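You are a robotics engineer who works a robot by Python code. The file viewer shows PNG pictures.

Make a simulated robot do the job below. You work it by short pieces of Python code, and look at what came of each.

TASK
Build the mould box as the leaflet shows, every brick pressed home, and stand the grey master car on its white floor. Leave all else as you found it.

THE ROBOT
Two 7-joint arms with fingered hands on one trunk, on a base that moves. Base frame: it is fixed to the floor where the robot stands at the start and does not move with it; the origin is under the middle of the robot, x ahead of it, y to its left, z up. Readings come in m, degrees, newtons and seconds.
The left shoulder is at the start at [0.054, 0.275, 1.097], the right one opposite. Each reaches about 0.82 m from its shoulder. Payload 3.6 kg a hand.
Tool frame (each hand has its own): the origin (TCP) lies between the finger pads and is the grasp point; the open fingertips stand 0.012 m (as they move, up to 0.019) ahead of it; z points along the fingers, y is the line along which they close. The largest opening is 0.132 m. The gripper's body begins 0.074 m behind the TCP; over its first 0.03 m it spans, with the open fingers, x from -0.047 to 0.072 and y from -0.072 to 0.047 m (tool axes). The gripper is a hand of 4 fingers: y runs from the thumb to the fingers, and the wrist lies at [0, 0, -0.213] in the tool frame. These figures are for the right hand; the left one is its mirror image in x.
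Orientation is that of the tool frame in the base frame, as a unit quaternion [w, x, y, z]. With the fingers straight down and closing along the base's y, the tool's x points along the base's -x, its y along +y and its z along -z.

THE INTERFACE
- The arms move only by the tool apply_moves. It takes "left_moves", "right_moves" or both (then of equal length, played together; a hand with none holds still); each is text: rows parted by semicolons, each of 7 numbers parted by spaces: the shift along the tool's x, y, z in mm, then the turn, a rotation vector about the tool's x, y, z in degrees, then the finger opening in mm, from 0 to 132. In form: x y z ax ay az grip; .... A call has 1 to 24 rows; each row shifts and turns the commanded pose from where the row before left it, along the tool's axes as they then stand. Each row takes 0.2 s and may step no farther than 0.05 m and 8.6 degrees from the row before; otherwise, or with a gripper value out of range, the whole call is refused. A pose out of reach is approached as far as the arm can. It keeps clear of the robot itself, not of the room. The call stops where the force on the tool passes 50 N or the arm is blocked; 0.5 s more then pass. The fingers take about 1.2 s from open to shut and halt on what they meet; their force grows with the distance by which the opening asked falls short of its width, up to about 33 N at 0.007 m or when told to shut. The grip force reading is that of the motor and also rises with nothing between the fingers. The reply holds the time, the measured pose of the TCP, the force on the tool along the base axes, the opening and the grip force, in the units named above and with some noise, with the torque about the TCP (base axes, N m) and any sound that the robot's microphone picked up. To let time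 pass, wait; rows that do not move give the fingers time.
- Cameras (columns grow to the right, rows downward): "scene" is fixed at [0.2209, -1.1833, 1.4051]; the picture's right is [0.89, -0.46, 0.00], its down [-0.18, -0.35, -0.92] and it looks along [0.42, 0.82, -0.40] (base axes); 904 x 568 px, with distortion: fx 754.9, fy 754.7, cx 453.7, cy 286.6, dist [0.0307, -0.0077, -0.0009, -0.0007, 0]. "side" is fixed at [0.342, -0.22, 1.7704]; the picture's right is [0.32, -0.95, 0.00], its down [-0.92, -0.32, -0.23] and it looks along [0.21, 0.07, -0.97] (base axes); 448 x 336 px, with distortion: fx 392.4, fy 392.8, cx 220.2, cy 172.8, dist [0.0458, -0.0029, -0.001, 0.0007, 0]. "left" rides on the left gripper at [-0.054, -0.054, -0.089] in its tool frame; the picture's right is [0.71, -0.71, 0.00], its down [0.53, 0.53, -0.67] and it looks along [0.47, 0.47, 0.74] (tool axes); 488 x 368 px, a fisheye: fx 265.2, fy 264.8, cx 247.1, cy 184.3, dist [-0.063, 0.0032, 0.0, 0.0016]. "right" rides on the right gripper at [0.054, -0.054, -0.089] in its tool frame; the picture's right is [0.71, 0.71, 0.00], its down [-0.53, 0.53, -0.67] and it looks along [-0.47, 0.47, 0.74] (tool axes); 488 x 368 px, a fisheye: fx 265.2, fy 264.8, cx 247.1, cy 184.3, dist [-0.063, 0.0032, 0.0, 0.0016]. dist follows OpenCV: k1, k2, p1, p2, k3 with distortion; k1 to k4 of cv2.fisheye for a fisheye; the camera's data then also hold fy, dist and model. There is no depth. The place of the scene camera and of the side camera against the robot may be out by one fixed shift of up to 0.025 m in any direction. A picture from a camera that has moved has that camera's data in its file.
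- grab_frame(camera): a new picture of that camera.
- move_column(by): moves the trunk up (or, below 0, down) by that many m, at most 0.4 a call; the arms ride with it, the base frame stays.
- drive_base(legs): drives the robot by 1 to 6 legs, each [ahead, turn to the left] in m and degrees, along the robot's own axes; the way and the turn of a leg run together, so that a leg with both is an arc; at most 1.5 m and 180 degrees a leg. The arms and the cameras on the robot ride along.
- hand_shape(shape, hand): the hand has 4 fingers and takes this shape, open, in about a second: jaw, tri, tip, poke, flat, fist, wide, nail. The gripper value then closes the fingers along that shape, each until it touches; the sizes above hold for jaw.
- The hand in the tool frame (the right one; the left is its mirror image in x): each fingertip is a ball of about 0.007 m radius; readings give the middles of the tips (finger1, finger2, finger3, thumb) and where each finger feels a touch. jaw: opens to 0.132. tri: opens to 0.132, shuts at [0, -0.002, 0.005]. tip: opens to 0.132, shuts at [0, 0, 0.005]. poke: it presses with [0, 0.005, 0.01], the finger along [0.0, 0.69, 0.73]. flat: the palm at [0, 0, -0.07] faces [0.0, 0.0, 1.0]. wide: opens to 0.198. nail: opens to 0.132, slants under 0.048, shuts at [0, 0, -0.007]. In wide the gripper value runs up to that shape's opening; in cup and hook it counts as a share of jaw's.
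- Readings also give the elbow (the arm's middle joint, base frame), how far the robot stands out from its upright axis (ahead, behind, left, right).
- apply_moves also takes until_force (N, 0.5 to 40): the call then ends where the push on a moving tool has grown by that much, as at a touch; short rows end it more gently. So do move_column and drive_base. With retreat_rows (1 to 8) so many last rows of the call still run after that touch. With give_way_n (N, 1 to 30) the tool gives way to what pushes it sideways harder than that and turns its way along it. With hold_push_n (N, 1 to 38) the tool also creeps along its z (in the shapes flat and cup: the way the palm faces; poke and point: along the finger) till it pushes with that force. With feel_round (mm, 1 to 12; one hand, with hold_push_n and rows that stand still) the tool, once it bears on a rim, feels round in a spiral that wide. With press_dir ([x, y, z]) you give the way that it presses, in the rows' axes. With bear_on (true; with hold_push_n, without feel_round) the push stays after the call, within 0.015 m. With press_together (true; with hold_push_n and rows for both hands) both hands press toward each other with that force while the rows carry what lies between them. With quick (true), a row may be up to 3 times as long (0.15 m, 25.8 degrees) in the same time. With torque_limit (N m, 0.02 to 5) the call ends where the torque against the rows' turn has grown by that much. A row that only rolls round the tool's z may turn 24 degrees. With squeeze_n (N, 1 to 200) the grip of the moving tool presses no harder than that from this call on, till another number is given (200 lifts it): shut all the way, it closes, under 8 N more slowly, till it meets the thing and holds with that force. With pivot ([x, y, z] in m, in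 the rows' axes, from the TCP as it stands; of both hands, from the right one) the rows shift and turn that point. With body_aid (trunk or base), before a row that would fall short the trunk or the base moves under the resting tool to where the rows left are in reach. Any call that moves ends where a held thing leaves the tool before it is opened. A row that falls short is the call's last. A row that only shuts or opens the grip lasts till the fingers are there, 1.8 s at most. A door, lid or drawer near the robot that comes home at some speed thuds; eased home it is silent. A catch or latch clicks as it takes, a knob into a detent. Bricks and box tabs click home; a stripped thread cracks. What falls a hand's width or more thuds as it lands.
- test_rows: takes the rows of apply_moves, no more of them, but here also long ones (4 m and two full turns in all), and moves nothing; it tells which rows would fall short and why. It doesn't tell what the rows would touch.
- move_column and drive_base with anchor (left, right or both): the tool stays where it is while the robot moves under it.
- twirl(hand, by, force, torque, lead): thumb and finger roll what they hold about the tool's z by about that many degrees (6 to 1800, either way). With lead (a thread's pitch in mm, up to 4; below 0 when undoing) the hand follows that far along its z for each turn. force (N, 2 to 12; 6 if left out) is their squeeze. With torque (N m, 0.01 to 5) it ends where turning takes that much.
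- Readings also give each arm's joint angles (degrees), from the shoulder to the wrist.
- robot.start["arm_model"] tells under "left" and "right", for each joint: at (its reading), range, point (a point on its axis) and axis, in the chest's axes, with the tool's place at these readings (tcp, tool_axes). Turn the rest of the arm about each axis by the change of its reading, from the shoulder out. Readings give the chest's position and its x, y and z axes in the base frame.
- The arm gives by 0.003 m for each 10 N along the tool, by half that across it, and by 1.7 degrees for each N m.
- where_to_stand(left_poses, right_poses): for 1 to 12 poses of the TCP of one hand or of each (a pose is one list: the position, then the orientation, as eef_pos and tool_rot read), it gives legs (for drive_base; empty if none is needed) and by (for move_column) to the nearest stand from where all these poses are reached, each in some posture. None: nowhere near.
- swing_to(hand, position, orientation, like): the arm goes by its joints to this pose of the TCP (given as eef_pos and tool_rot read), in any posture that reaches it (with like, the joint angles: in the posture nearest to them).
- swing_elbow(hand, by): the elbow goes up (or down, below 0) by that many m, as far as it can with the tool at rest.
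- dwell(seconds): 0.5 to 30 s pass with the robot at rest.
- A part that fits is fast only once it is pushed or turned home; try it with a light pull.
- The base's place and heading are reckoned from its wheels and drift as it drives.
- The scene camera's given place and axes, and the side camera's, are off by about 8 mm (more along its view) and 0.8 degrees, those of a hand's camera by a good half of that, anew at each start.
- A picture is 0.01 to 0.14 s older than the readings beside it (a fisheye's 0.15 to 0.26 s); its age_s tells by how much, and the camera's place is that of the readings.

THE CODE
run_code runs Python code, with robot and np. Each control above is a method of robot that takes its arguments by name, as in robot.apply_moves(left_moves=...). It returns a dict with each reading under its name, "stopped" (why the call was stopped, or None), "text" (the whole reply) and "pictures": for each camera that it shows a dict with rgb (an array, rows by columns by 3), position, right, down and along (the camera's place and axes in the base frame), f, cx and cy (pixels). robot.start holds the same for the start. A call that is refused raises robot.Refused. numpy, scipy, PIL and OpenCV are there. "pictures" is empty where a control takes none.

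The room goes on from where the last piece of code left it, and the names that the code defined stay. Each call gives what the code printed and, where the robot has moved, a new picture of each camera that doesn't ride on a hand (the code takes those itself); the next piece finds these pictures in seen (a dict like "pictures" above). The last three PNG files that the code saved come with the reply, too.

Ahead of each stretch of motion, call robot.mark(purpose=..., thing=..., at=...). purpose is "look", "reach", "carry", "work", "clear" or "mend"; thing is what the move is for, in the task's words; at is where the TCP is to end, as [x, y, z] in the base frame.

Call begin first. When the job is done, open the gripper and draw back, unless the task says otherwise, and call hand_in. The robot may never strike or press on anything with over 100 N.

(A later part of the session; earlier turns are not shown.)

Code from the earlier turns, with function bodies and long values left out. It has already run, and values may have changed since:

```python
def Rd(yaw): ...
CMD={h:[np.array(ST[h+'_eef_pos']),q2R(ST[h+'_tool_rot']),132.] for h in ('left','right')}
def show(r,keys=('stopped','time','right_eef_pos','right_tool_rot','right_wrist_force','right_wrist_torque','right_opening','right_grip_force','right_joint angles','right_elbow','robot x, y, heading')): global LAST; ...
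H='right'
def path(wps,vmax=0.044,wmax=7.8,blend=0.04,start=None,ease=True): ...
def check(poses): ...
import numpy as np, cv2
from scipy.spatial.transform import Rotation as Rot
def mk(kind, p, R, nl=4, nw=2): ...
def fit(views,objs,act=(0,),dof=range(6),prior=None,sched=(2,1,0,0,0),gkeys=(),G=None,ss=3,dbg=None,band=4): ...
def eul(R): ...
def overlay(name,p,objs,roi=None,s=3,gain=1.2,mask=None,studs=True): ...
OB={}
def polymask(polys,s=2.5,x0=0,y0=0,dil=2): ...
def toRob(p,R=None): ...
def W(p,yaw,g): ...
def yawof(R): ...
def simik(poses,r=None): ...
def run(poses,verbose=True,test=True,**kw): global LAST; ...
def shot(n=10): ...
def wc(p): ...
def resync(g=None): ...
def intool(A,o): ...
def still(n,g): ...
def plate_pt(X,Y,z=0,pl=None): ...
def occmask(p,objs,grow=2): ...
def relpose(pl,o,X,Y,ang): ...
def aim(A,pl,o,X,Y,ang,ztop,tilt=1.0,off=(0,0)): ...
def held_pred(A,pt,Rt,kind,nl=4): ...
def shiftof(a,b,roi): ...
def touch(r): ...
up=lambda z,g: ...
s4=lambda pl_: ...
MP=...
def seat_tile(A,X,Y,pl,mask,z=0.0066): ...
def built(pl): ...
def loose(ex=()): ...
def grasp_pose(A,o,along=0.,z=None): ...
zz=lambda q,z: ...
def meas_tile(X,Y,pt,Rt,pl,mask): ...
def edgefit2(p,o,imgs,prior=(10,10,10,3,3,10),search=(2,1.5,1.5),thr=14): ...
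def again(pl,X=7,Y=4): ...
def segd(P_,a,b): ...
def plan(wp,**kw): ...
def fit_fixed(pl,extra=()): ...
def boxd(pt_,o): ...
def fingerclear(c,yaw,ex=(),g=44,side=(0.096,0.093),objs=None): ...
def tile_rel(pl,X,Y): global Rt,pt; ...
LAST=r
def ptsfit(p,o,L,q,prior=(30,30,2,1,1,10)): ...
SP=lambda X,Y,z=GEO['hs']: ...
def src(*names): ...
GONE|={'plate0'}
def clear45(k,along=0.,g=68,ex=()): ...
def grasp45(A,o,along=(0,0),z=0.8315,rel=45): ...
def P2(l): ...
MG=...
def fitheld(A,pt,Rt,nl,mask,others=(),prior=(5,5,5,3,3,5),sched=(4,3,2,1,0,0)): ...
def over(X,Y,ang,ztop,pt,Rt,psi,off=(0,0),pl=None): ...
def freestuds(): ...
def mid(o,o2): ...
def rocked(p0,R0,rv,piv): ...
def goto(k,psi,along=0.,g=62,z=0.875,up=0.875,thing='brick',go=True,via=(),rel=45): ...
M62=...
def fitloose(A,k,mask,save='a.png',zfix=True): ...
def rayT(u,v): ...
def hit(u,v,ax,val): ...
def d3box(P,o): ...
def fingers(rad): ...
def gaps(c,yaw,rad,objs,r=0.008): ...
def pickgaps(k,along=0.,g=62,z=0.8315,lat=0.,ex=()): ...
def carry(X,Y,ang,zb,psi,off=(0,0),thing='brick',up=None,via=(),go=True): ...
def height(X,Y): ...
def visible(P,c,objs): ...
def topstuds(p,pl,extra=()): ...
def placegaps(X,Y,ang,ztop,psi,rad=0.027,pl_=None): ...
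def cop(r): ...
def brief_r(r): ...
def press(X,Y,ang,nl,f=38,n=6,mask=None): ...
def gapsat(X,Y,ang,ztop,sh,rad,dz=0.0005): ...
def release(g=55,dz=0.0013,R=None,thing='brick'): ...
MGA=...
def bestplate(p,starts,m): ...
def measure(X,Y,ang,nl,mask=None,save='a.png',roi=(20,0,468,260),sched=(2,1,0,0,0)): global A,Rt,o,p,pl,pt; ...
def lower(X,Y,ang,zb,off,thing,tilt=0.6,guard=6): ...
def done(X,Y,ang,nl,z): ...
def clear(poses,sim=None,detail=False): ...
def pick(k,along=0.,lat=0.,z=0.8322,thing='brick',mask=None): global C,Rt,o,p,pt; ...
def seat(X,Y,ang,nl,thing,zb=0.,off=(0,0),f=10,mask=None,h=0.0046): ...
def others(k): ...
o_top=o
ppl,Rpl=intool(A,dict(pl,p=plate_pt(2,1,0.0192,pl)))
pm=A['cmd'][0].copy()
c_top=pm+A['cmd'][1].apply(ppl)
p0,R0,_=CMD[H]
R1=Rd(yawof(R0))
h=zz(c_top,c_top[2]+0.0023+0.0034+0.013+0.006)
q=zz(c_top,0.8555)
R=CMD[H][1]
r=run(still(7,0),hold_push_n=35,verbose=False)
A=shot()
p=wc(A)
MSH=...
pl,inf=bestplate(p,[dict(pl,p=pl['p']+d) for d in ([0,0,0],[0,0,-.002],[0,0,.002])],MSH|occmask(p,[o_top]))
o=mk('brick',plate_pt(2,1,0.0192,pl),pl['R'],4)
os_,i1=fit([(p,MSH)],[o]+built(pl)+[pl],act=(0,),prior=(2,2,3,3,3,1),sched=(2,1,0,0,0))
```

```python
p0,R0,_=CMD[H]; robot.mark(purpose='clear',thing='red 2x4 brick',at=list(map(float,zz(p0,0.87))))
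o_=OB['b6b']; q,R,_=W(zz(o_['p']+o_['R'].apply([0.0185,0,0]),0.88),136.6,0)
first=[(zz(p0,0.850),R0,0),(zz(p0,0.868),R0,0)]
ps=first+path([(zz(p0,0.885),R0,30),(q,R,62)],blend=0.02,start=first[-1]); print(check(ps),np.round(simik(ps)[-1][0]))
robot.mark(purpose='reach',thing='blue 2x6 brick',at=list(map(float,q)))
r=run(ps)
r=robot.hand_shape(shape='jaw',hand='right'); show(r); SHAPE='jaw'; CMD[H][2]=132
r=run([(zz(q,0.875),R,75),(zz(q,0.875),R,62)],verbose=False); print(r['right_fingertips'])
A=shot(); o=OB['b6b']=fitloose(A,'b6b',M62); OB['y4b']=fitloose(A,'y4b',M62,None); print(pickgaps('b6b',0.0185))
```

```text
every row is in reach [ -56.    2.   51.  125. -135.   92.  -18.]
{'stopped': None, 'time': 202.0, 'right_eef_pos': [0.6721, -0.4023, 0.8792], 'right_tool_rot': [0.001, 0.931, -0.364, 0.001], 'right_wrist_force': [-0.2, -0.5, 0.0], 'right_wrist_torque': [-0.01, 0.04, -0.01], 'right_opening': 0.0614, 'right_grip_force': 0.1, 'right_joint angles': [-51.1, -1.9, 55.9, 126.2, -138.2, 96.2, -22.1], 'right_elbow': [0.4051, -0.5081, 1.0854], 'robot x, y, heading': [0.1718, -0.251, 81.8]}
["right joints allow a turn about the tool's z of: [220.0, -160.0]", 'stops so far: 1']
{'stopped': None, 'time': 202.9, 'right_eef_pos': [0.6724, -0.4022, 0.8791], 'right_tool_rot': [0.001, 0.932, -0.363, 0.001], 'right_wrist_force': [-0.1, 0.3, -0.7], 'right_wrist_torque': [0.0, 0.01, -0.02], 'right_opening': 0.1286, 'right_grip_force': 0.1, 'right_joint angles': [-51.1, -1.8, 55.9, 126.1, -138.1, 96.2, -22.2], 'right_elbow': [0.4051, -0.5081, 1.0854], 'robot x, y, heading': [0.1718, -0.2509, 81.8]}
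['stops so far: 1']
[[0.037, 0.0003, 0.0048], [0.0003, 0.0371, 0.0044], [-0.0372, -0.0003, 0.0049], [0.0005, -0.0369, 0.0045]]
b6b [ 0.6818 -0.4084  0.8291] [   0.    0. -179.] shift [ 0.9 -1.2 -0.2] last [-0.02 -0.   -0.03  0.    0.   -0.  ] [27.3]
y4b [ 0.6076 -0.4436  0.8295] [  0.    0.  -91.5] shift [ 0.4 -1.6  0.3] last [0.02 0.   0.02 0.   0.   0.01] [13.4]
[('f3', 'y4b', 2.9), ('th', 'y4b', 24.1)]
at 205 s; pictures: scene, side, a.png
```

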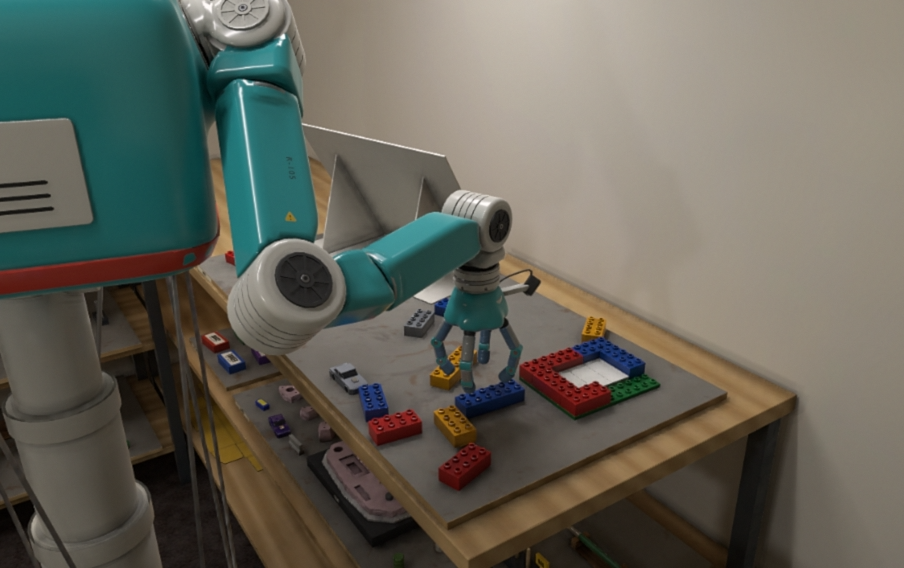

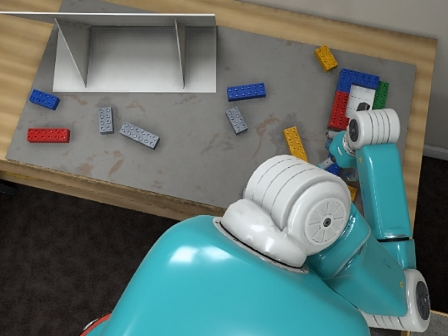

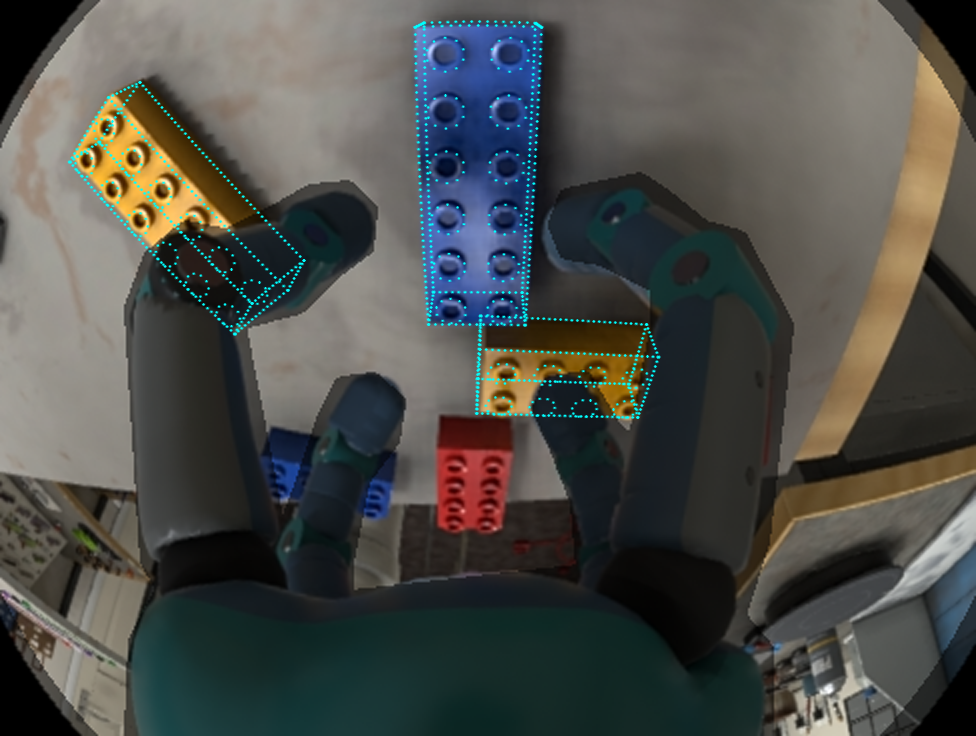

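```python
if pick('b6b',0.0185,z=0.8326,thing='blue 2x6 brick',mask=MGA):
    pl=OB['plate']; ps=carry(7,1,0,0.029,139,off=(0.0015,-0.0015),thing='blue 2x6 brick',up=0.88)
    measure(7,1,0,6,mask=MGA,save='b.png',roi=(0,0,488,300))
```

```text
None [0.6735, -0.4028, 0.833] [-0.3, 0.5, 0.5] []
0.0447 33.3 [0.5, 0.8, 0.0] [[0.028, -0.0001, 0.0045], [0.0002, 0.027, 0.0038], [-0.0278, 0.0, 0.0045], [-0.0002, -0.0272, 0.004]] ['right_touch: [[0.0255, -0.003, 0.0069], [-0.0028, 0.0247, 0.0045], [-0.0255, 0.0032, 0.0064], [0.0025, -0.024, 0.0038]]']
held [ 12.1 -12.9   1.2] [ 0.02 -0.01  0.07 -0.17 -0.01  0.01] [23.1]
9 rows; every row is in reach ; stand [(0.314, 'fore', 1), (0.322, 'hand', 1), (0.344, 'cam', 1)] ; joints [ -51.   -2.   54.   77. -141.   88.  -40.] [ -42.   30.   64.  123. -129.   96.  -22.] end [ -42.   30.   64.   77. -129.   88.  -40.] yaw 139.7
{'stopped': None, 'time': 209.8, 'right_eef_pos': [0.8677, -0.4692, 0.8655], 'right_tool_rot': [0.001, 0.939, -0.345, 0.0], 'right_wrist_force': [-0.4, 0.3, 0.0], 'right_wrist_torque': [-0.02, 0.03, 0.01], 'right_opening': 0.0447, 'right_grip_force': 33.2, 'right_joint angles': [-41.8, 29.7, 63.9, 77.4, -130.0, 88.8, -40.0], 'right_elbow': [0.5799, -0.4961, 1.1074], 'robot x, y, heading': [0.1718, -0.251, 81.8]}
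["right joints allow a turn about the tool's z of: [230.0, -140.0]", 'stops so far: 1']
[[0.028, -0.0001, 0.0045], [0.0002, 0.027, 0.0038], [-0.0278, 0.0, 0.0045], [0.0006, -0.0267, 0.0043]] ['right_touch: [[0.0255, -0.0032, 0.0072], [-0.0025, 0.0247, 0.0035], [-0.0248, 0.0026, 0.0051], [0.0021, -0.0233, 0.0051]]']
plate [ 0.8381 -0.4272  0.8174] [ 0.1  -0.43  3.54] n 19 med 0.18 | held [ 12.4 -12.9   0.6] err [23.2]
rel [ 1.13 -1.62 46.79 -0.05  0.19  0.04] [ 1.11 -1.48 47.1   0.83  0.27 -0.06] 12 0.34
at 210 s; pictures: scene, side, a.png, b.png
```

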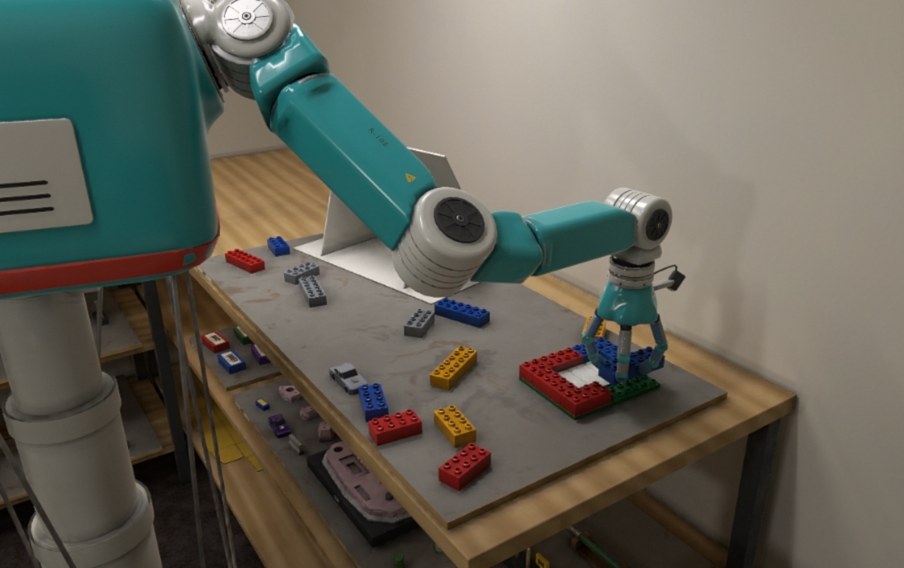

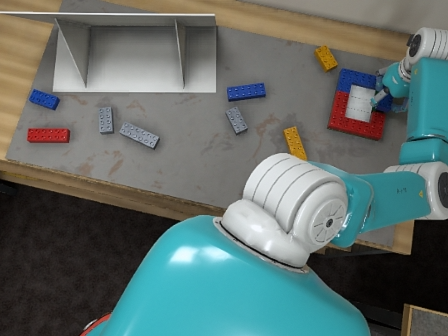

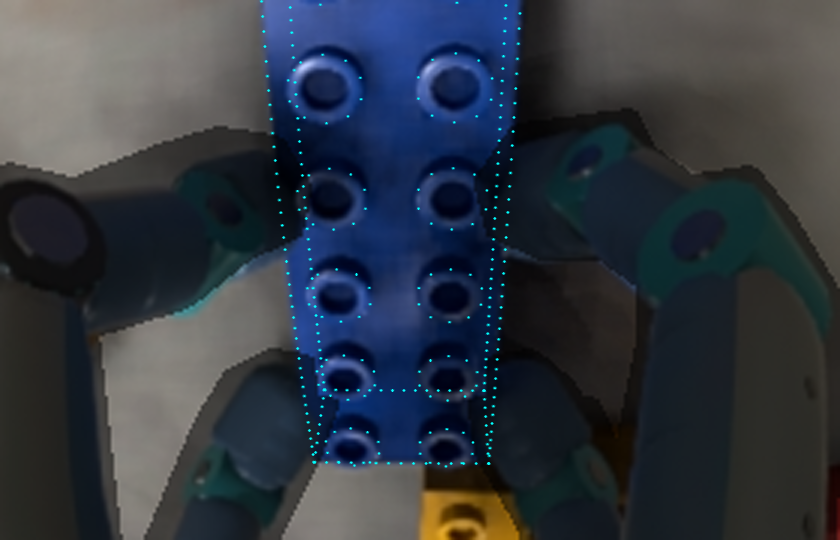

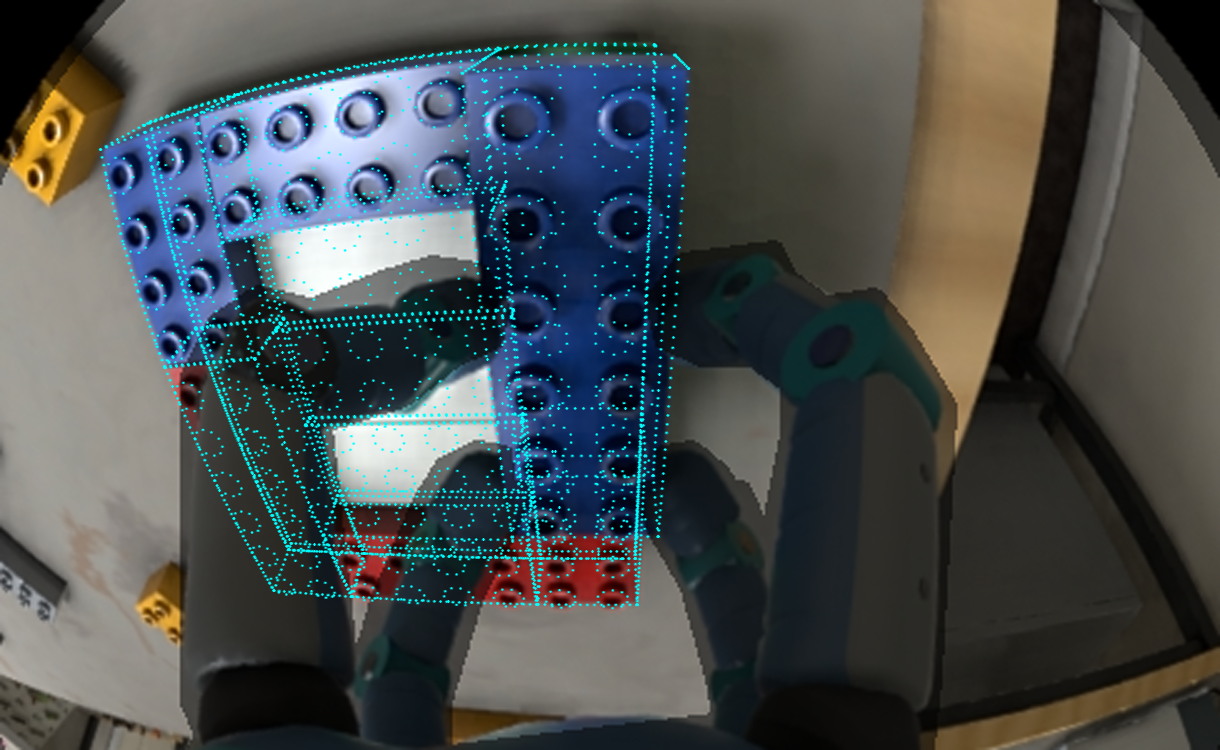

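```python
r=lower(7,1,0,0.0055,(0.0011,-0.0013),'blue 2x6 brick'); print(touch(r))
measure(7,1,0,6,mask=MGA,roi=(0,0,488,300))
```

```text
None [0.8673, -0.4678, 0.8429] cmd [ 0.8673 -0.4694  0.8439] [-0.6, 0.1, 0.1] [0.01, -0.02, -0.02]
['right_touch: [[0.0247, -0.0026, 0.0074], [-0.0017, 0.0254, 0.003], [-0.0253, 0.0025, 0.0043], [0.0019, -0.0236, 0.0043]]']
plate [ 0.8381 -0.4287  0.8191] [ 0.05 -0.32  3.48] n 24 med 0.2 | held [ 12.3 -12.9   0.7] err [22.8]
rel [ 1.45 -1.21 24.21 -0.07  0.17  0.11] [ 1.31 -0.97 24.33  1.28  0.54 -0.18] 12 0.27
at 212 s; pictures: scene, side, a.png
```

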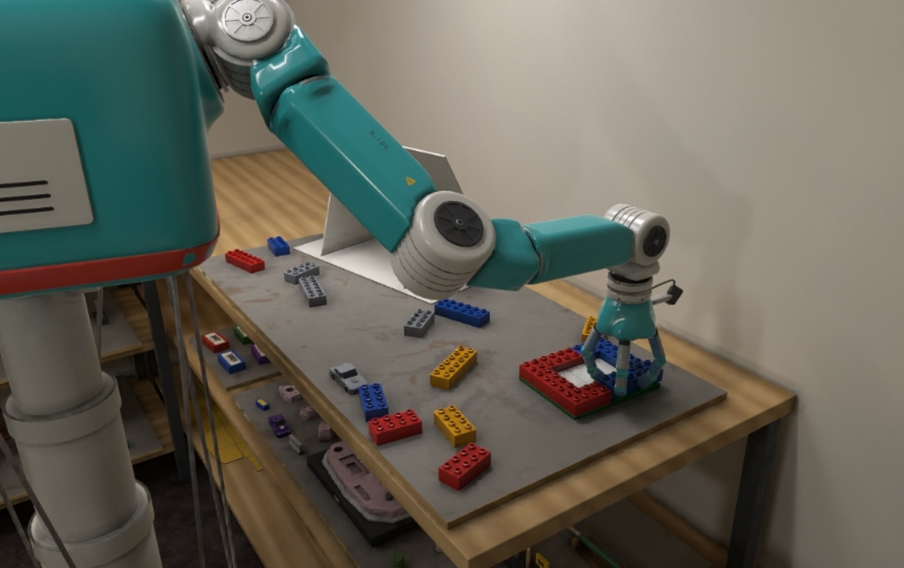

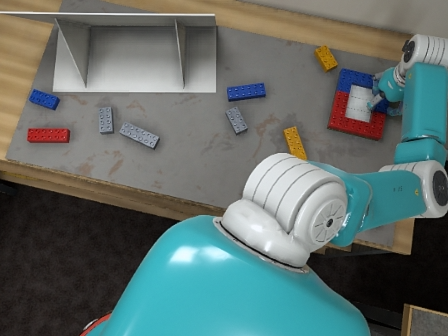

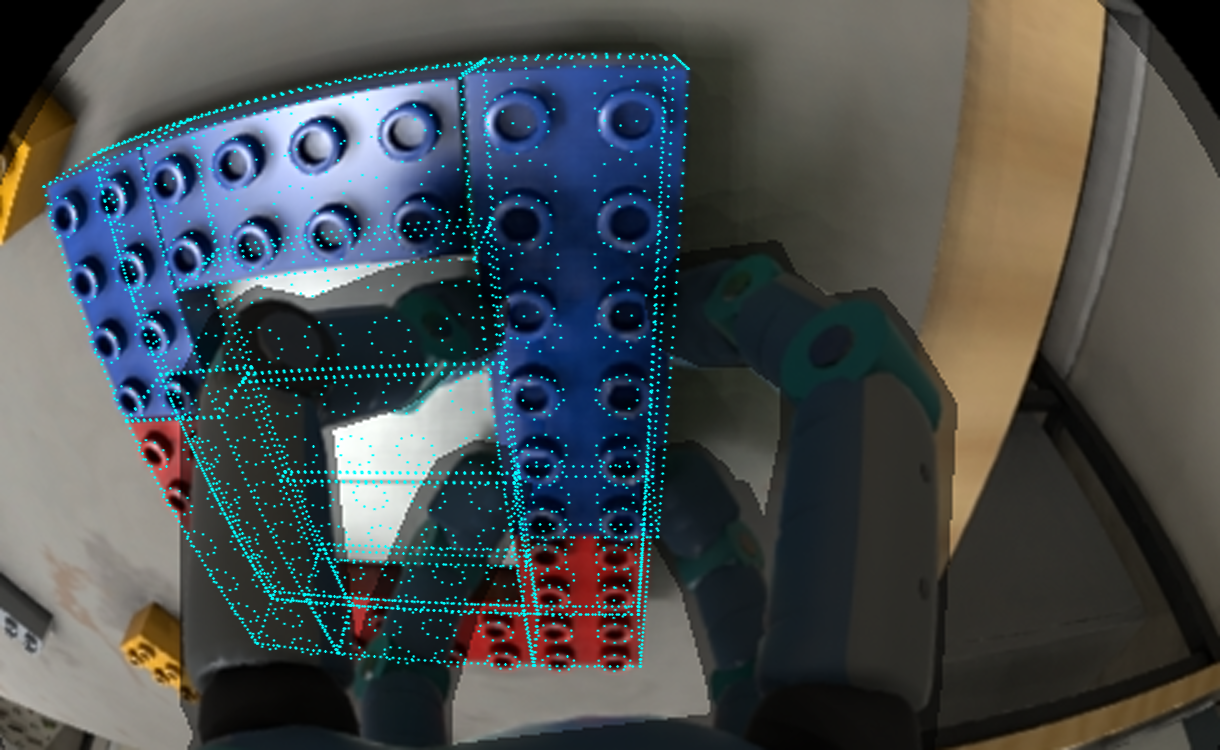

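```python
seat(7,1,0,6,'blue 2x6 brick',mask=MGA,h=0.0048,f=12)
```

```text
slid [0.2, 0.2, 0.4]
None t 214.2 [0.8651, -0.4685, 0.8405] cmd [ 0.8655 -0.4684  0.8353] F [-2.3, 0.0, 11.1] T [-0.02, -0.02, -0.06] cop [ 5.5 -0.4] brick at [17.7  1.9] []
plate [ 0.8384 -0.4271  0.8184] [-0.   -0.21  2.99] n 24 med 0.19 | held [ 12.2 -12.8   0.7] err [22.5]
rel [ 0.05 -0.27 21.92 -1.32  0.05  0.53] [ 0.06  0.04 22.31  0.59  0.15  0.24] 12 0.32
at 214 s; pictures: scene, side, a.png
```

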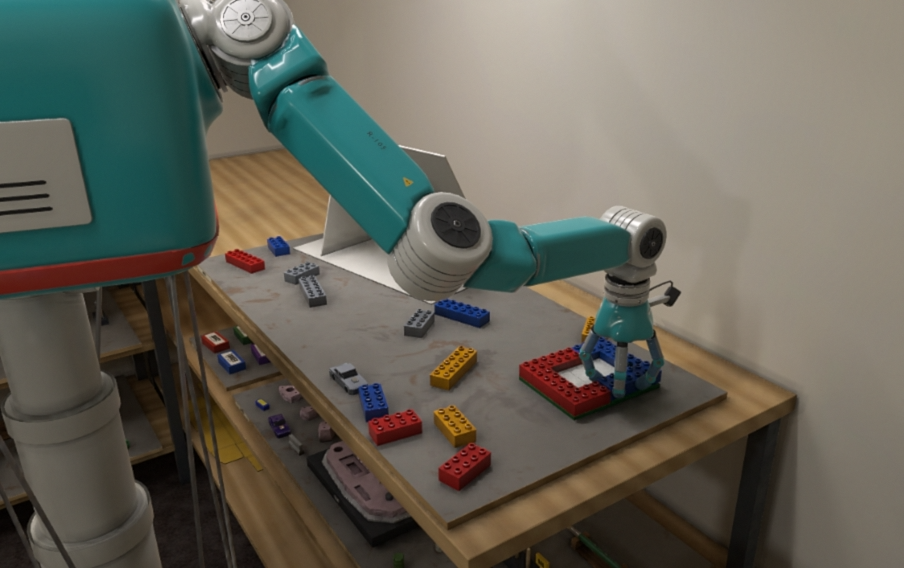

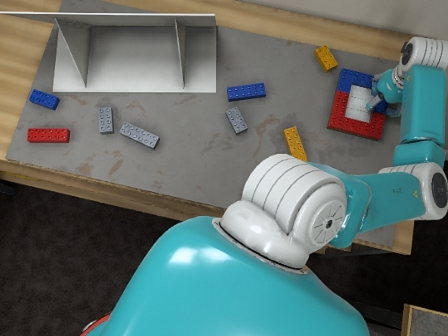

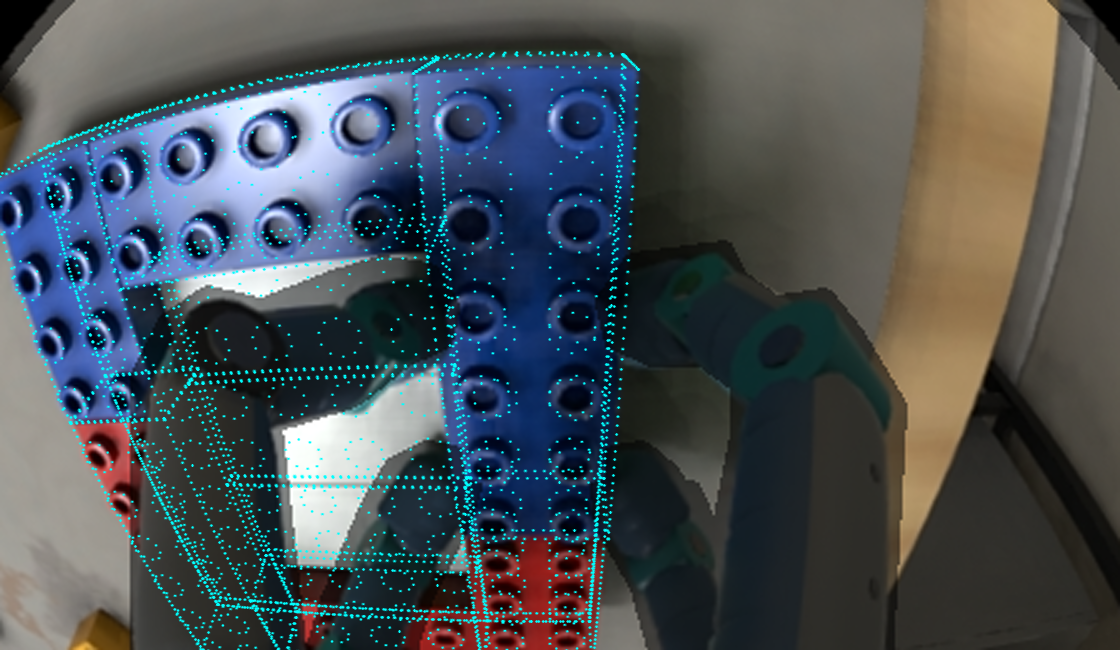

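```python
def pressrock(X,Y,ang,nl,rv,f=38,n=7,mask=None,hold=True):
    p0,R0,_=CMD[H]; Rp=toRob(pl['p'],pl['R'])[1]; piv=p0+[0,0,-0.018]
    ps=[(*rocked(p0,R0,Rp.apply(rv)*min(1,(i+1)/4),piv),0) for i in range(n)]
    r=run(ps,verbose=False,**({'hold_push_n':f} if hold else {}))
    if hold: resync(0)
    brief_r(r); print(r['right_fingertips'],touch(r)); measure(X,Y,ang,nl,mask); return 'click' in r['text']
PRE=list(CMD[H])
ok=pressrock(7,1,0,6,np.array([0,2.5,0]),mask=MGA)
```

```text
None t 215.9 [0.8667, -0.4679, 0.8362] cmd [ 0.8656 -0.4684  0.8176] F [-8.7, -0.4, 40.3] T [-0.08, -0.18, -0.1] cop [ 9.1 -2. ] brick at [17.6  1.9] ['heard: click']
[[0.028, -0.0001, 0.0045], [0.0002, 0.027, 0.0038], [-0.0278, 0.0, 0.0045], [0.0002, -0.0262, 0.0029]] ['right_touch: [[0.0255, -0.0032, 0.0084], [-0.0021, 0.0253, 0.005], [-0.0249, 0.0032, 0.0058], [0.0025, -0.0239, 0.0032]]']
plate [ 0.8395 -0.4272  0.8178] [-0.07 -0.23  3.16] n 28 med 0.21 | held [ 11.9 -12.7  -0.9] err [21.5]
rel [ 0.25 -0.23 18.94 -0.04 -0.09  0.43] [ 0.16 -0.02 19.2   0.91 -0.01  0.15] 12 0.33
at 216 s; pictures: scene, side, a.png
```

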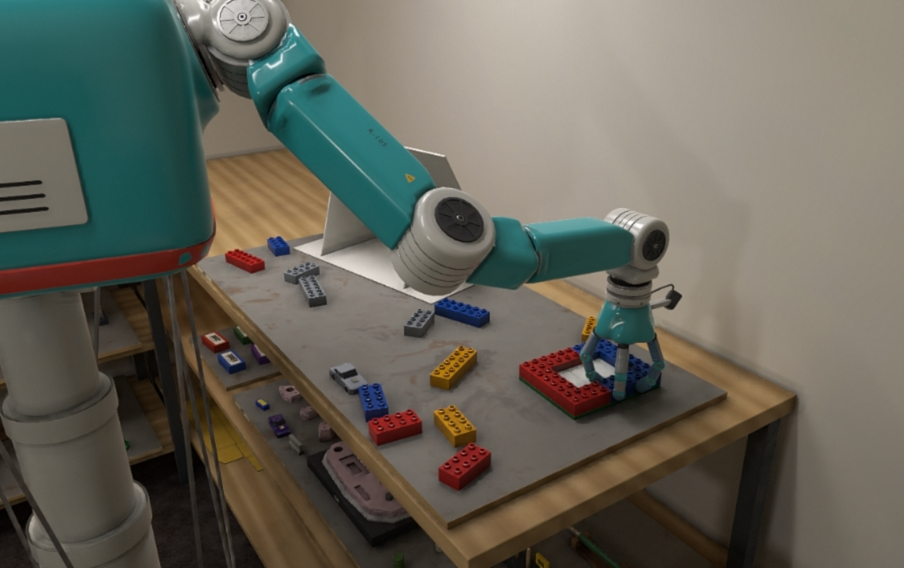

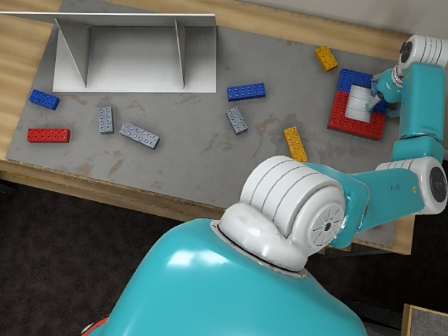

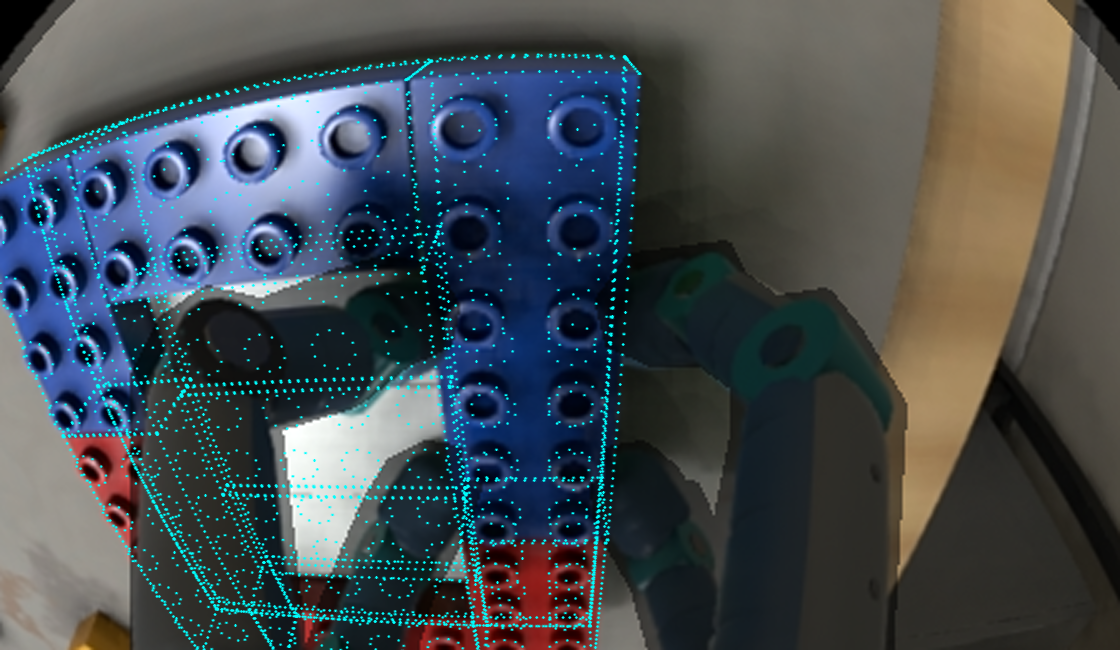

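```python
done(7,1,0,6,0.0192)
def rmix(Ra,Rb,t): return Rot.from_rotvec((Rb*Ra.inv()).as_rotvec()*t)*Ra
r=release(thing='blue 2x6 brick',R=rmix(CMD[H][1],PRE[1],0.5),g=54)
def others(k):
    d={n:dict(q,p=zz(q['p'],0.8307)) for n,q in OB.items() if n not in GONE and n not in (k,'plate')}
    d.update({'B%d'%i:b for i,b in enumerate(built(dict(OB['plate'],p=zz(OB['plate']['p'],0.8175))))}); return d
def pickgaps(k,along=0.,g=62,z=0.8322,lat=0.):
    o=OB[k]; c=zz(o['p']+o['R'].apply([along,lat,0]),z)
    return gaps(c,eul(o['R'])[2]+45,g/2000+.007,others(k))[:2]
for al in (0,-0.003,-0.006): print(al,pickgaps('y4a',al))
print(pickgaps('y4b'),pickgaps('g4a'),pickgaps('y6'))
```

```text
released None [0.8666, -0.4691, 0.8367] [-0.2, 0.4, 0.6] 0.0514 [[0.0298, 0.0009, 0.0049], [0.0005, 0.0304, 0.0046], [-0.0307, 0.0003, 0.0042], [0.0007, -0.0299, 0.004]] ['right_touch: [[0.0265, -0.0039, 0.0051], [-0.0038, 0.0258, 0.0049], [-0.0272, 0.0039, 0.0036], [0.0035, -0.0262, 0.0045]]'] []
0 [('f3', 'B4', 9.8), ('th', 'B4', 39.8)]
-0.003 [('f3', 'B4', 12.2), ('th', 'B4', 41.8)]
-0.006 [('f3', 'B4', 14.6), ('th', 'B4', 43.8)]
[('f1', 'r4c', 1.8), ('th', 'r4d', 26.9)] [('f2', 'b6a', 11.7), ('f1', 'b6a', 39.6)] [('f2', 'B3', 53.7), ('th', 'b4a', 65.5)]
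at 217 s; pictures: scene, side
```

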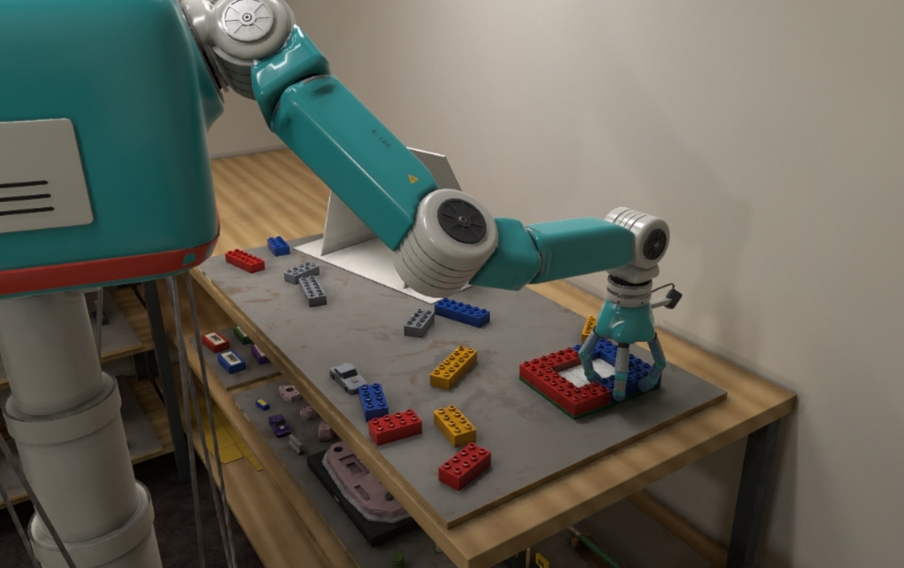

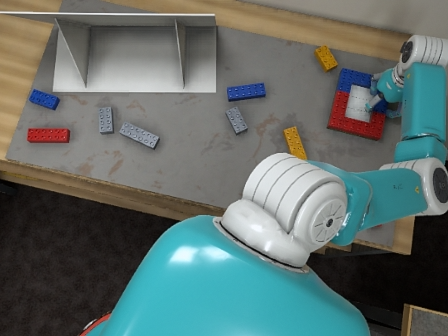

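```python
r=run(still(1,58),verbose=False); print(r['right_fingertips'],touch(r),r['right_wrist_force'])
ps=goto('y4a',90,0.,thing='yellow 2x4 brick',up=0.88,z=0.877)
A=shot(); o=OB['y4a']=fitloose(A,'y4a',M62); print(A['tcp'],A['cmd'][0],pickgaps('y4a'))
```

```text
[[0.035, -0.0006, 0.0049], [-0.0002, 0.0345, 0.005], [-0.0351, 0.0005, 0.0042], [0.0003, -0.0341, 0.0045]] [] [0.1, 0.6, -0.6]
9 rows; every row is in reach ; stand [(0.223, 'fore', 8), (0.224, 'f3', 8), (0.236, 'hand', 8)] ; joints [ -43.   30.   60.   69. -145.   88.  -39.] [ -17.   41.   63.   80. -129.   97.   17.] end [ -17.   41.   60.   69. -145.   96.   17.]
{'stopped': None, 'time': 220.2, 'right_eef_pos': [0.9424, -0.3038, 0.8771], 'right_tool_rot': [0.001, 0.715, -0.699, 0.0], 'right_wrist_force': [-0.5, -0.3, -0.1], 'right_wrist_torque': [-0.01, 0.03, -0.02], 'right_opening': 0.0625, 'right_grip_force': 0.1, 'right_joint angles': [-21.0, 43.2, 55.3, 68.0, -138.8, 94.0, 20.1], 'right_elbow': [0.6664, -0.3946, 1.0919], 'robot x, y, heading': [0.1718, -0.251, 81.8]}
["right joints allow a turn about the tool's z of: [160.0, -200.0]", 'stops so far: 1']
[[0.0376, -0.0001, 0.0047], [0.0005, 0.0373, 0.0048], [-0.0374, 0.0, 0.0048], [0.0, -0.0372, 0.0047]]
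y4a [ 0.9353 -0.3127  0.8295] [   0.     0.  -135.1] shift [ 2.3 -0.7  0.2] last [-0.  0. -0.  0.  0. -0.] [20.9]
[ 0.9424 -0.3038  0.8771] [ 0.941  -0.3035  0.877 ] [('f3', 'B4', 11.6), ('th', 'B4', 39.3)]
at 220 s; pictures: scene, side, a.png
```

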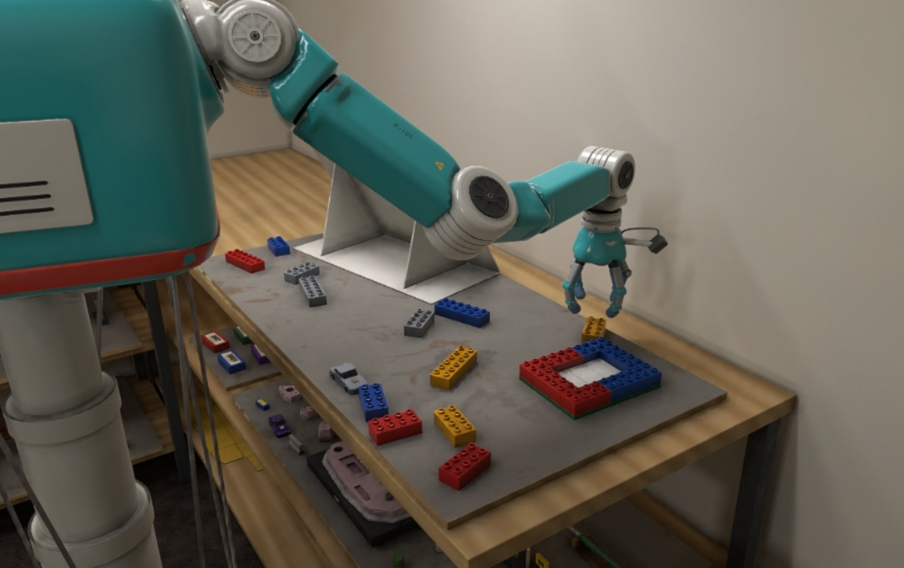

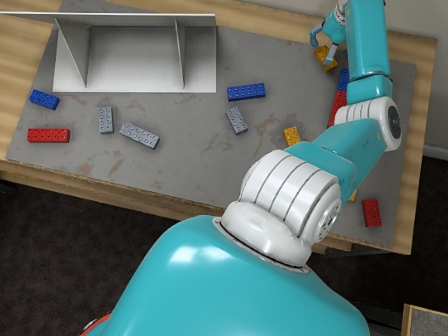

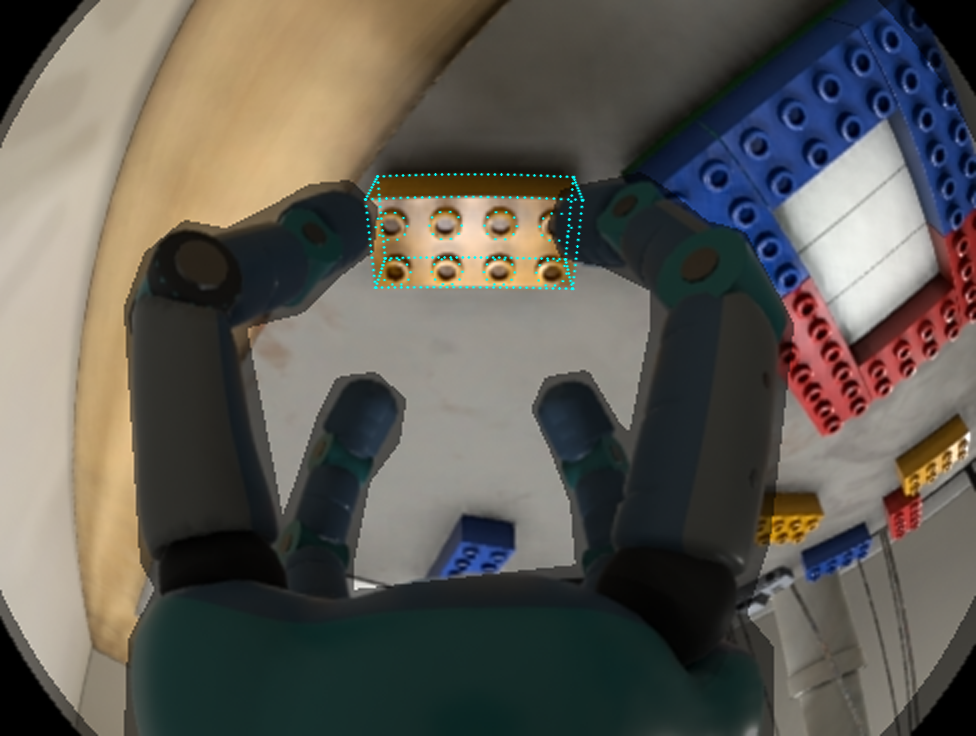

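```python
L1=0.0192; L2=0.0384
def release(g=58,dz=0.001,R=None,thing='brick'):
    """take the push off and open a little"""
    p0,R0,g0=CMD[H]; z=LAST['right_eef_pos'][2]+dz; R=R or R0
    q=zz(p0,z); robot.mark(purpose='clear',thing=thing,at=list(map(float,q+[0,0,0.03])))
    r=run([(zz(p0,(p0[2]+z)/2),R0,g0),(q,R,g0),(q,R,g)],verbose=False)
    print('released',r['stopped'],r['right_eef_pos'],r['right_wrist_force'],r['right_opening'],r['right_fingertips'],touch(r),[l for l in r['text'].split('\n') if 'heard' in l])
    return r
if pick('y4a',0.,z=0.8317,thing='yellow 2x4 brick',mask=MG):
    pl=OB['plate']; ps=carry(1,6,90,L1+0.012,139,thing='yellow 2x4 brick',up=0.884)
    measure(1,6,90,4,mask=MG,save='b.png',roi=(0,0,488,300))
```

```text
None [0.9419, -0.3038, 0.8306] [-0.5, -0.6, 0.9] []
0.0453 32.8 [0.2, 0.5, 0.4] [[0.0269, -0.0006, 0.0046], [0.0004, 0.027, 0.0042], [-0.0274, -0.0003, 0.0046], [0.0002, -0.0272, 0.0033]] ['right_touch: [[0.0256, 0.0025, 0.006], [0.0028, 0.0247, 0.0063], [-0.0254, -0.0028, 0.0065], [-0.0033, -0.025, 0.0042]]']
held [1.  0.3 0.6] [-0.01  0.01 -0.01  0.07 -0.06 -0.06] [20.4]
10 rows; every row is in reach ; stand [(0.226, 'f3', 1), (0.226, 'fore', 0), (0.237, 'hand', 0)] ; joints [ -49.   22.   51.   63. -140.   88.  -17.] [ -19.   43.   55.  106. -128.   95.   21.] end [ -49.   22.   51.  105. -129.   88.  -17.] yaw 138.6
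{'stopped': None, 'time': 225.3, 'right_eef_pos': [0.782, -0.3907, 0.8675], 'right_tool_rot': [0.002, 0.935, -0.356, -0.001], 'right_wrist_force': [0.2, -0.1, 0.5], 'right_wrist_torque': [0.0, -0.03, -0.02], 'right_opening': 0.0453, 'right_grip_force': 32.5, 'right_joint angles': [-49.2, 21.6, 51.1, 105.2, -128.9, 88.6, -17.0], 'right_elbow': [0.5287, -0.5238, 1.106], 'robot x, y, heading': [0.1718, -0.2509, 81.8]}
["right joints allow a turn about the tool's z of: [220.0, -170.0]", 'stops so far: 1']
[[0.0273, 0.0003, 0.0033], [0.0004, 0.027, 0.0042], [-0.0274, -0.0003, 0.0046], [0.0002, -0.0272, 0.0033]] ['right_touch: [[0.0266, 0.0026, 0.008], [0.003, 0.0253, 0.0074], [-0.0255, -0.0023, 0.0071], [-0.0022, -0.0248, 0.0042]]']
plate [ 0.8378 -0.4294  0.8178] [ 0.33 -0.35  3.12] n 17 med 0.19 | held [0.5 0.8 0.1] err [24.0]
rel [ 0.8   1.64 49.64  0.25 -0.87 -0.43] [ 0.8   1.63 50.17 -0.18 -0.54 -0.93] 6 0.14
at 225 s; pictures: scene, side, a.png, b.png
```

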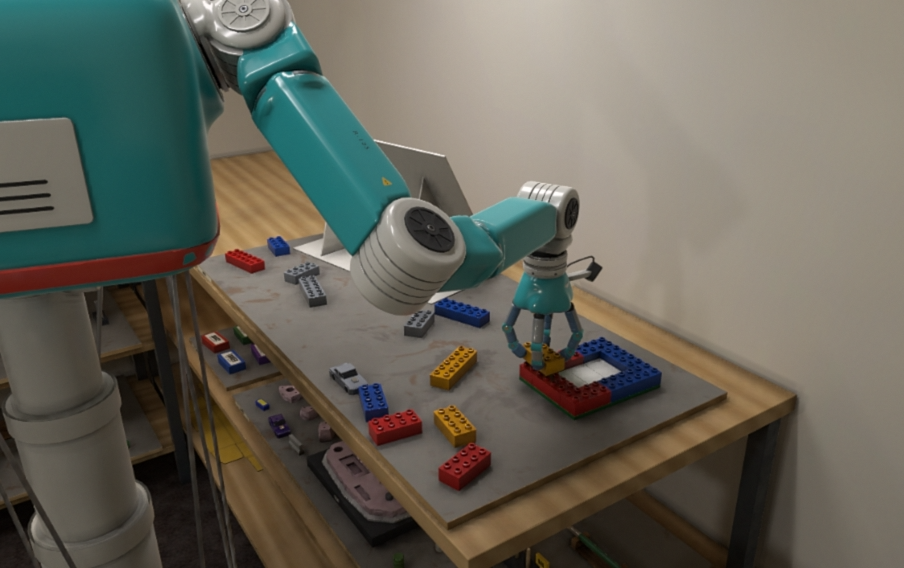

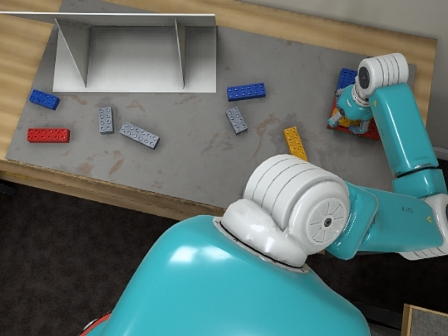

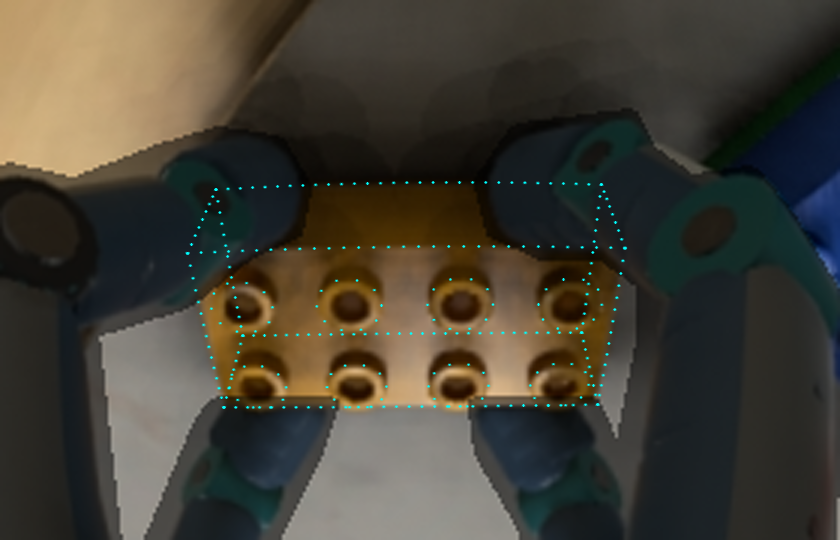

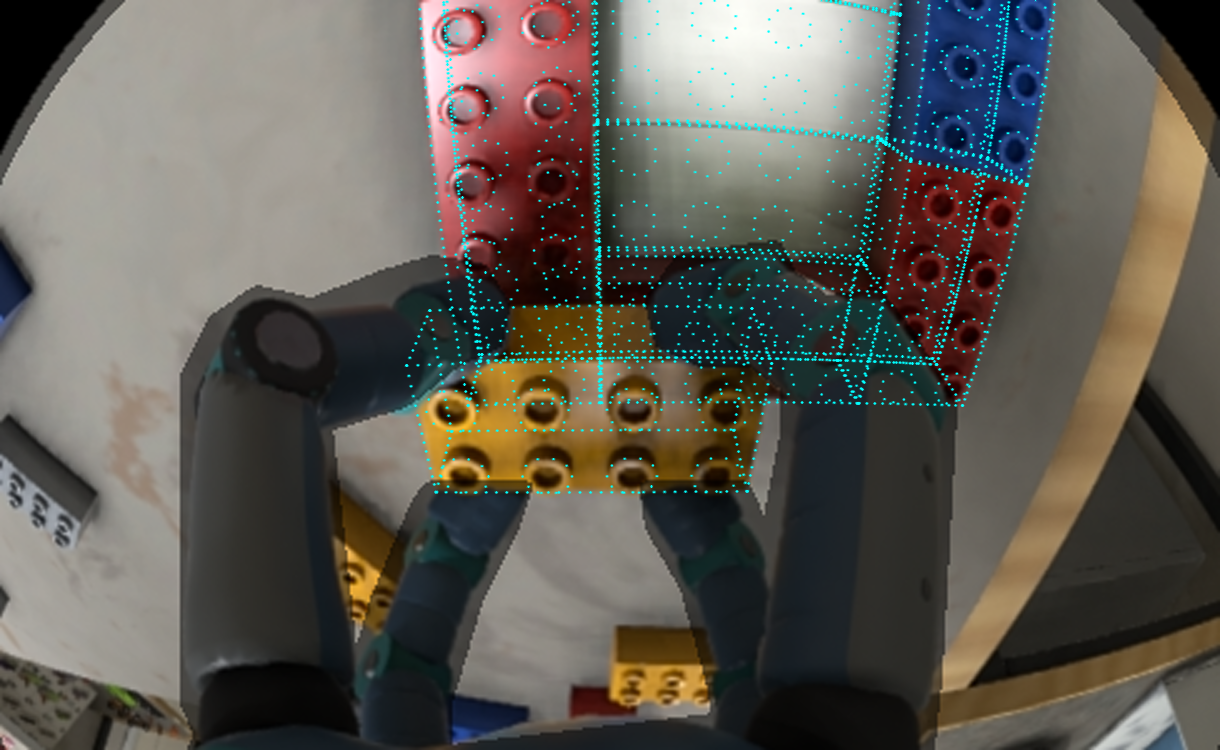

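```python
r=lower(1,6,90,L1+0.0055,(0,0),'yellow 2x4 brick')
measure(1,6,90,4,mask=MG,save=None)
d,rv=relpose(pl,o,1,6,90)
if not r['short'] and np.abs(d[:2]).max()<2 and d[2]>42.3: seat(1,6,90,4,'yellow 2x4 brick',zb=L1,mask=MG,h=0.005,f=11)
```

```text
None [0.7818, -0.3931, 0.8616] cmd [ 0.7818 -0.393   0.8618] [0.4, 0.0, -0.4] [0.01, 0.02, 0.04]
plate [ 0.8395 -0.4283  0.8175] [ 0.39 -0.29  3.13] n 17 med 0.19 | held [0.6 0.8 0. ] err [23.1]
rel [-0.07  0.17 42.96  0.41 -0.46  0.43] [-0.04  0.15 43.52  0.24 -0.2  -0.29] 6 0.16
None t 228.0 [0.7813, -0.3927, 0.8591] cmd [ 0.7819 -0.393   0.8543] F [-1.9, -0.4, 10.6] T [-0.05, 0.08, 0.05] cop [-6.4 -4.5] brick at [-0.1 -1. ] []
plate [ 0.8385 -0.4278  0.8182] [ 0.18 -0.37  3.2 ] n 17 med 0.16 | held [0.5 0.8 0. ] err [23.3]
rel [-0.27  0.42 40.68  0.47 -0.61  0.44] [-0.27  0.39 41.2   0.1  -0.17 -0.02] 6 0.12
at 228 s; pictures: scene, side, a.png
```

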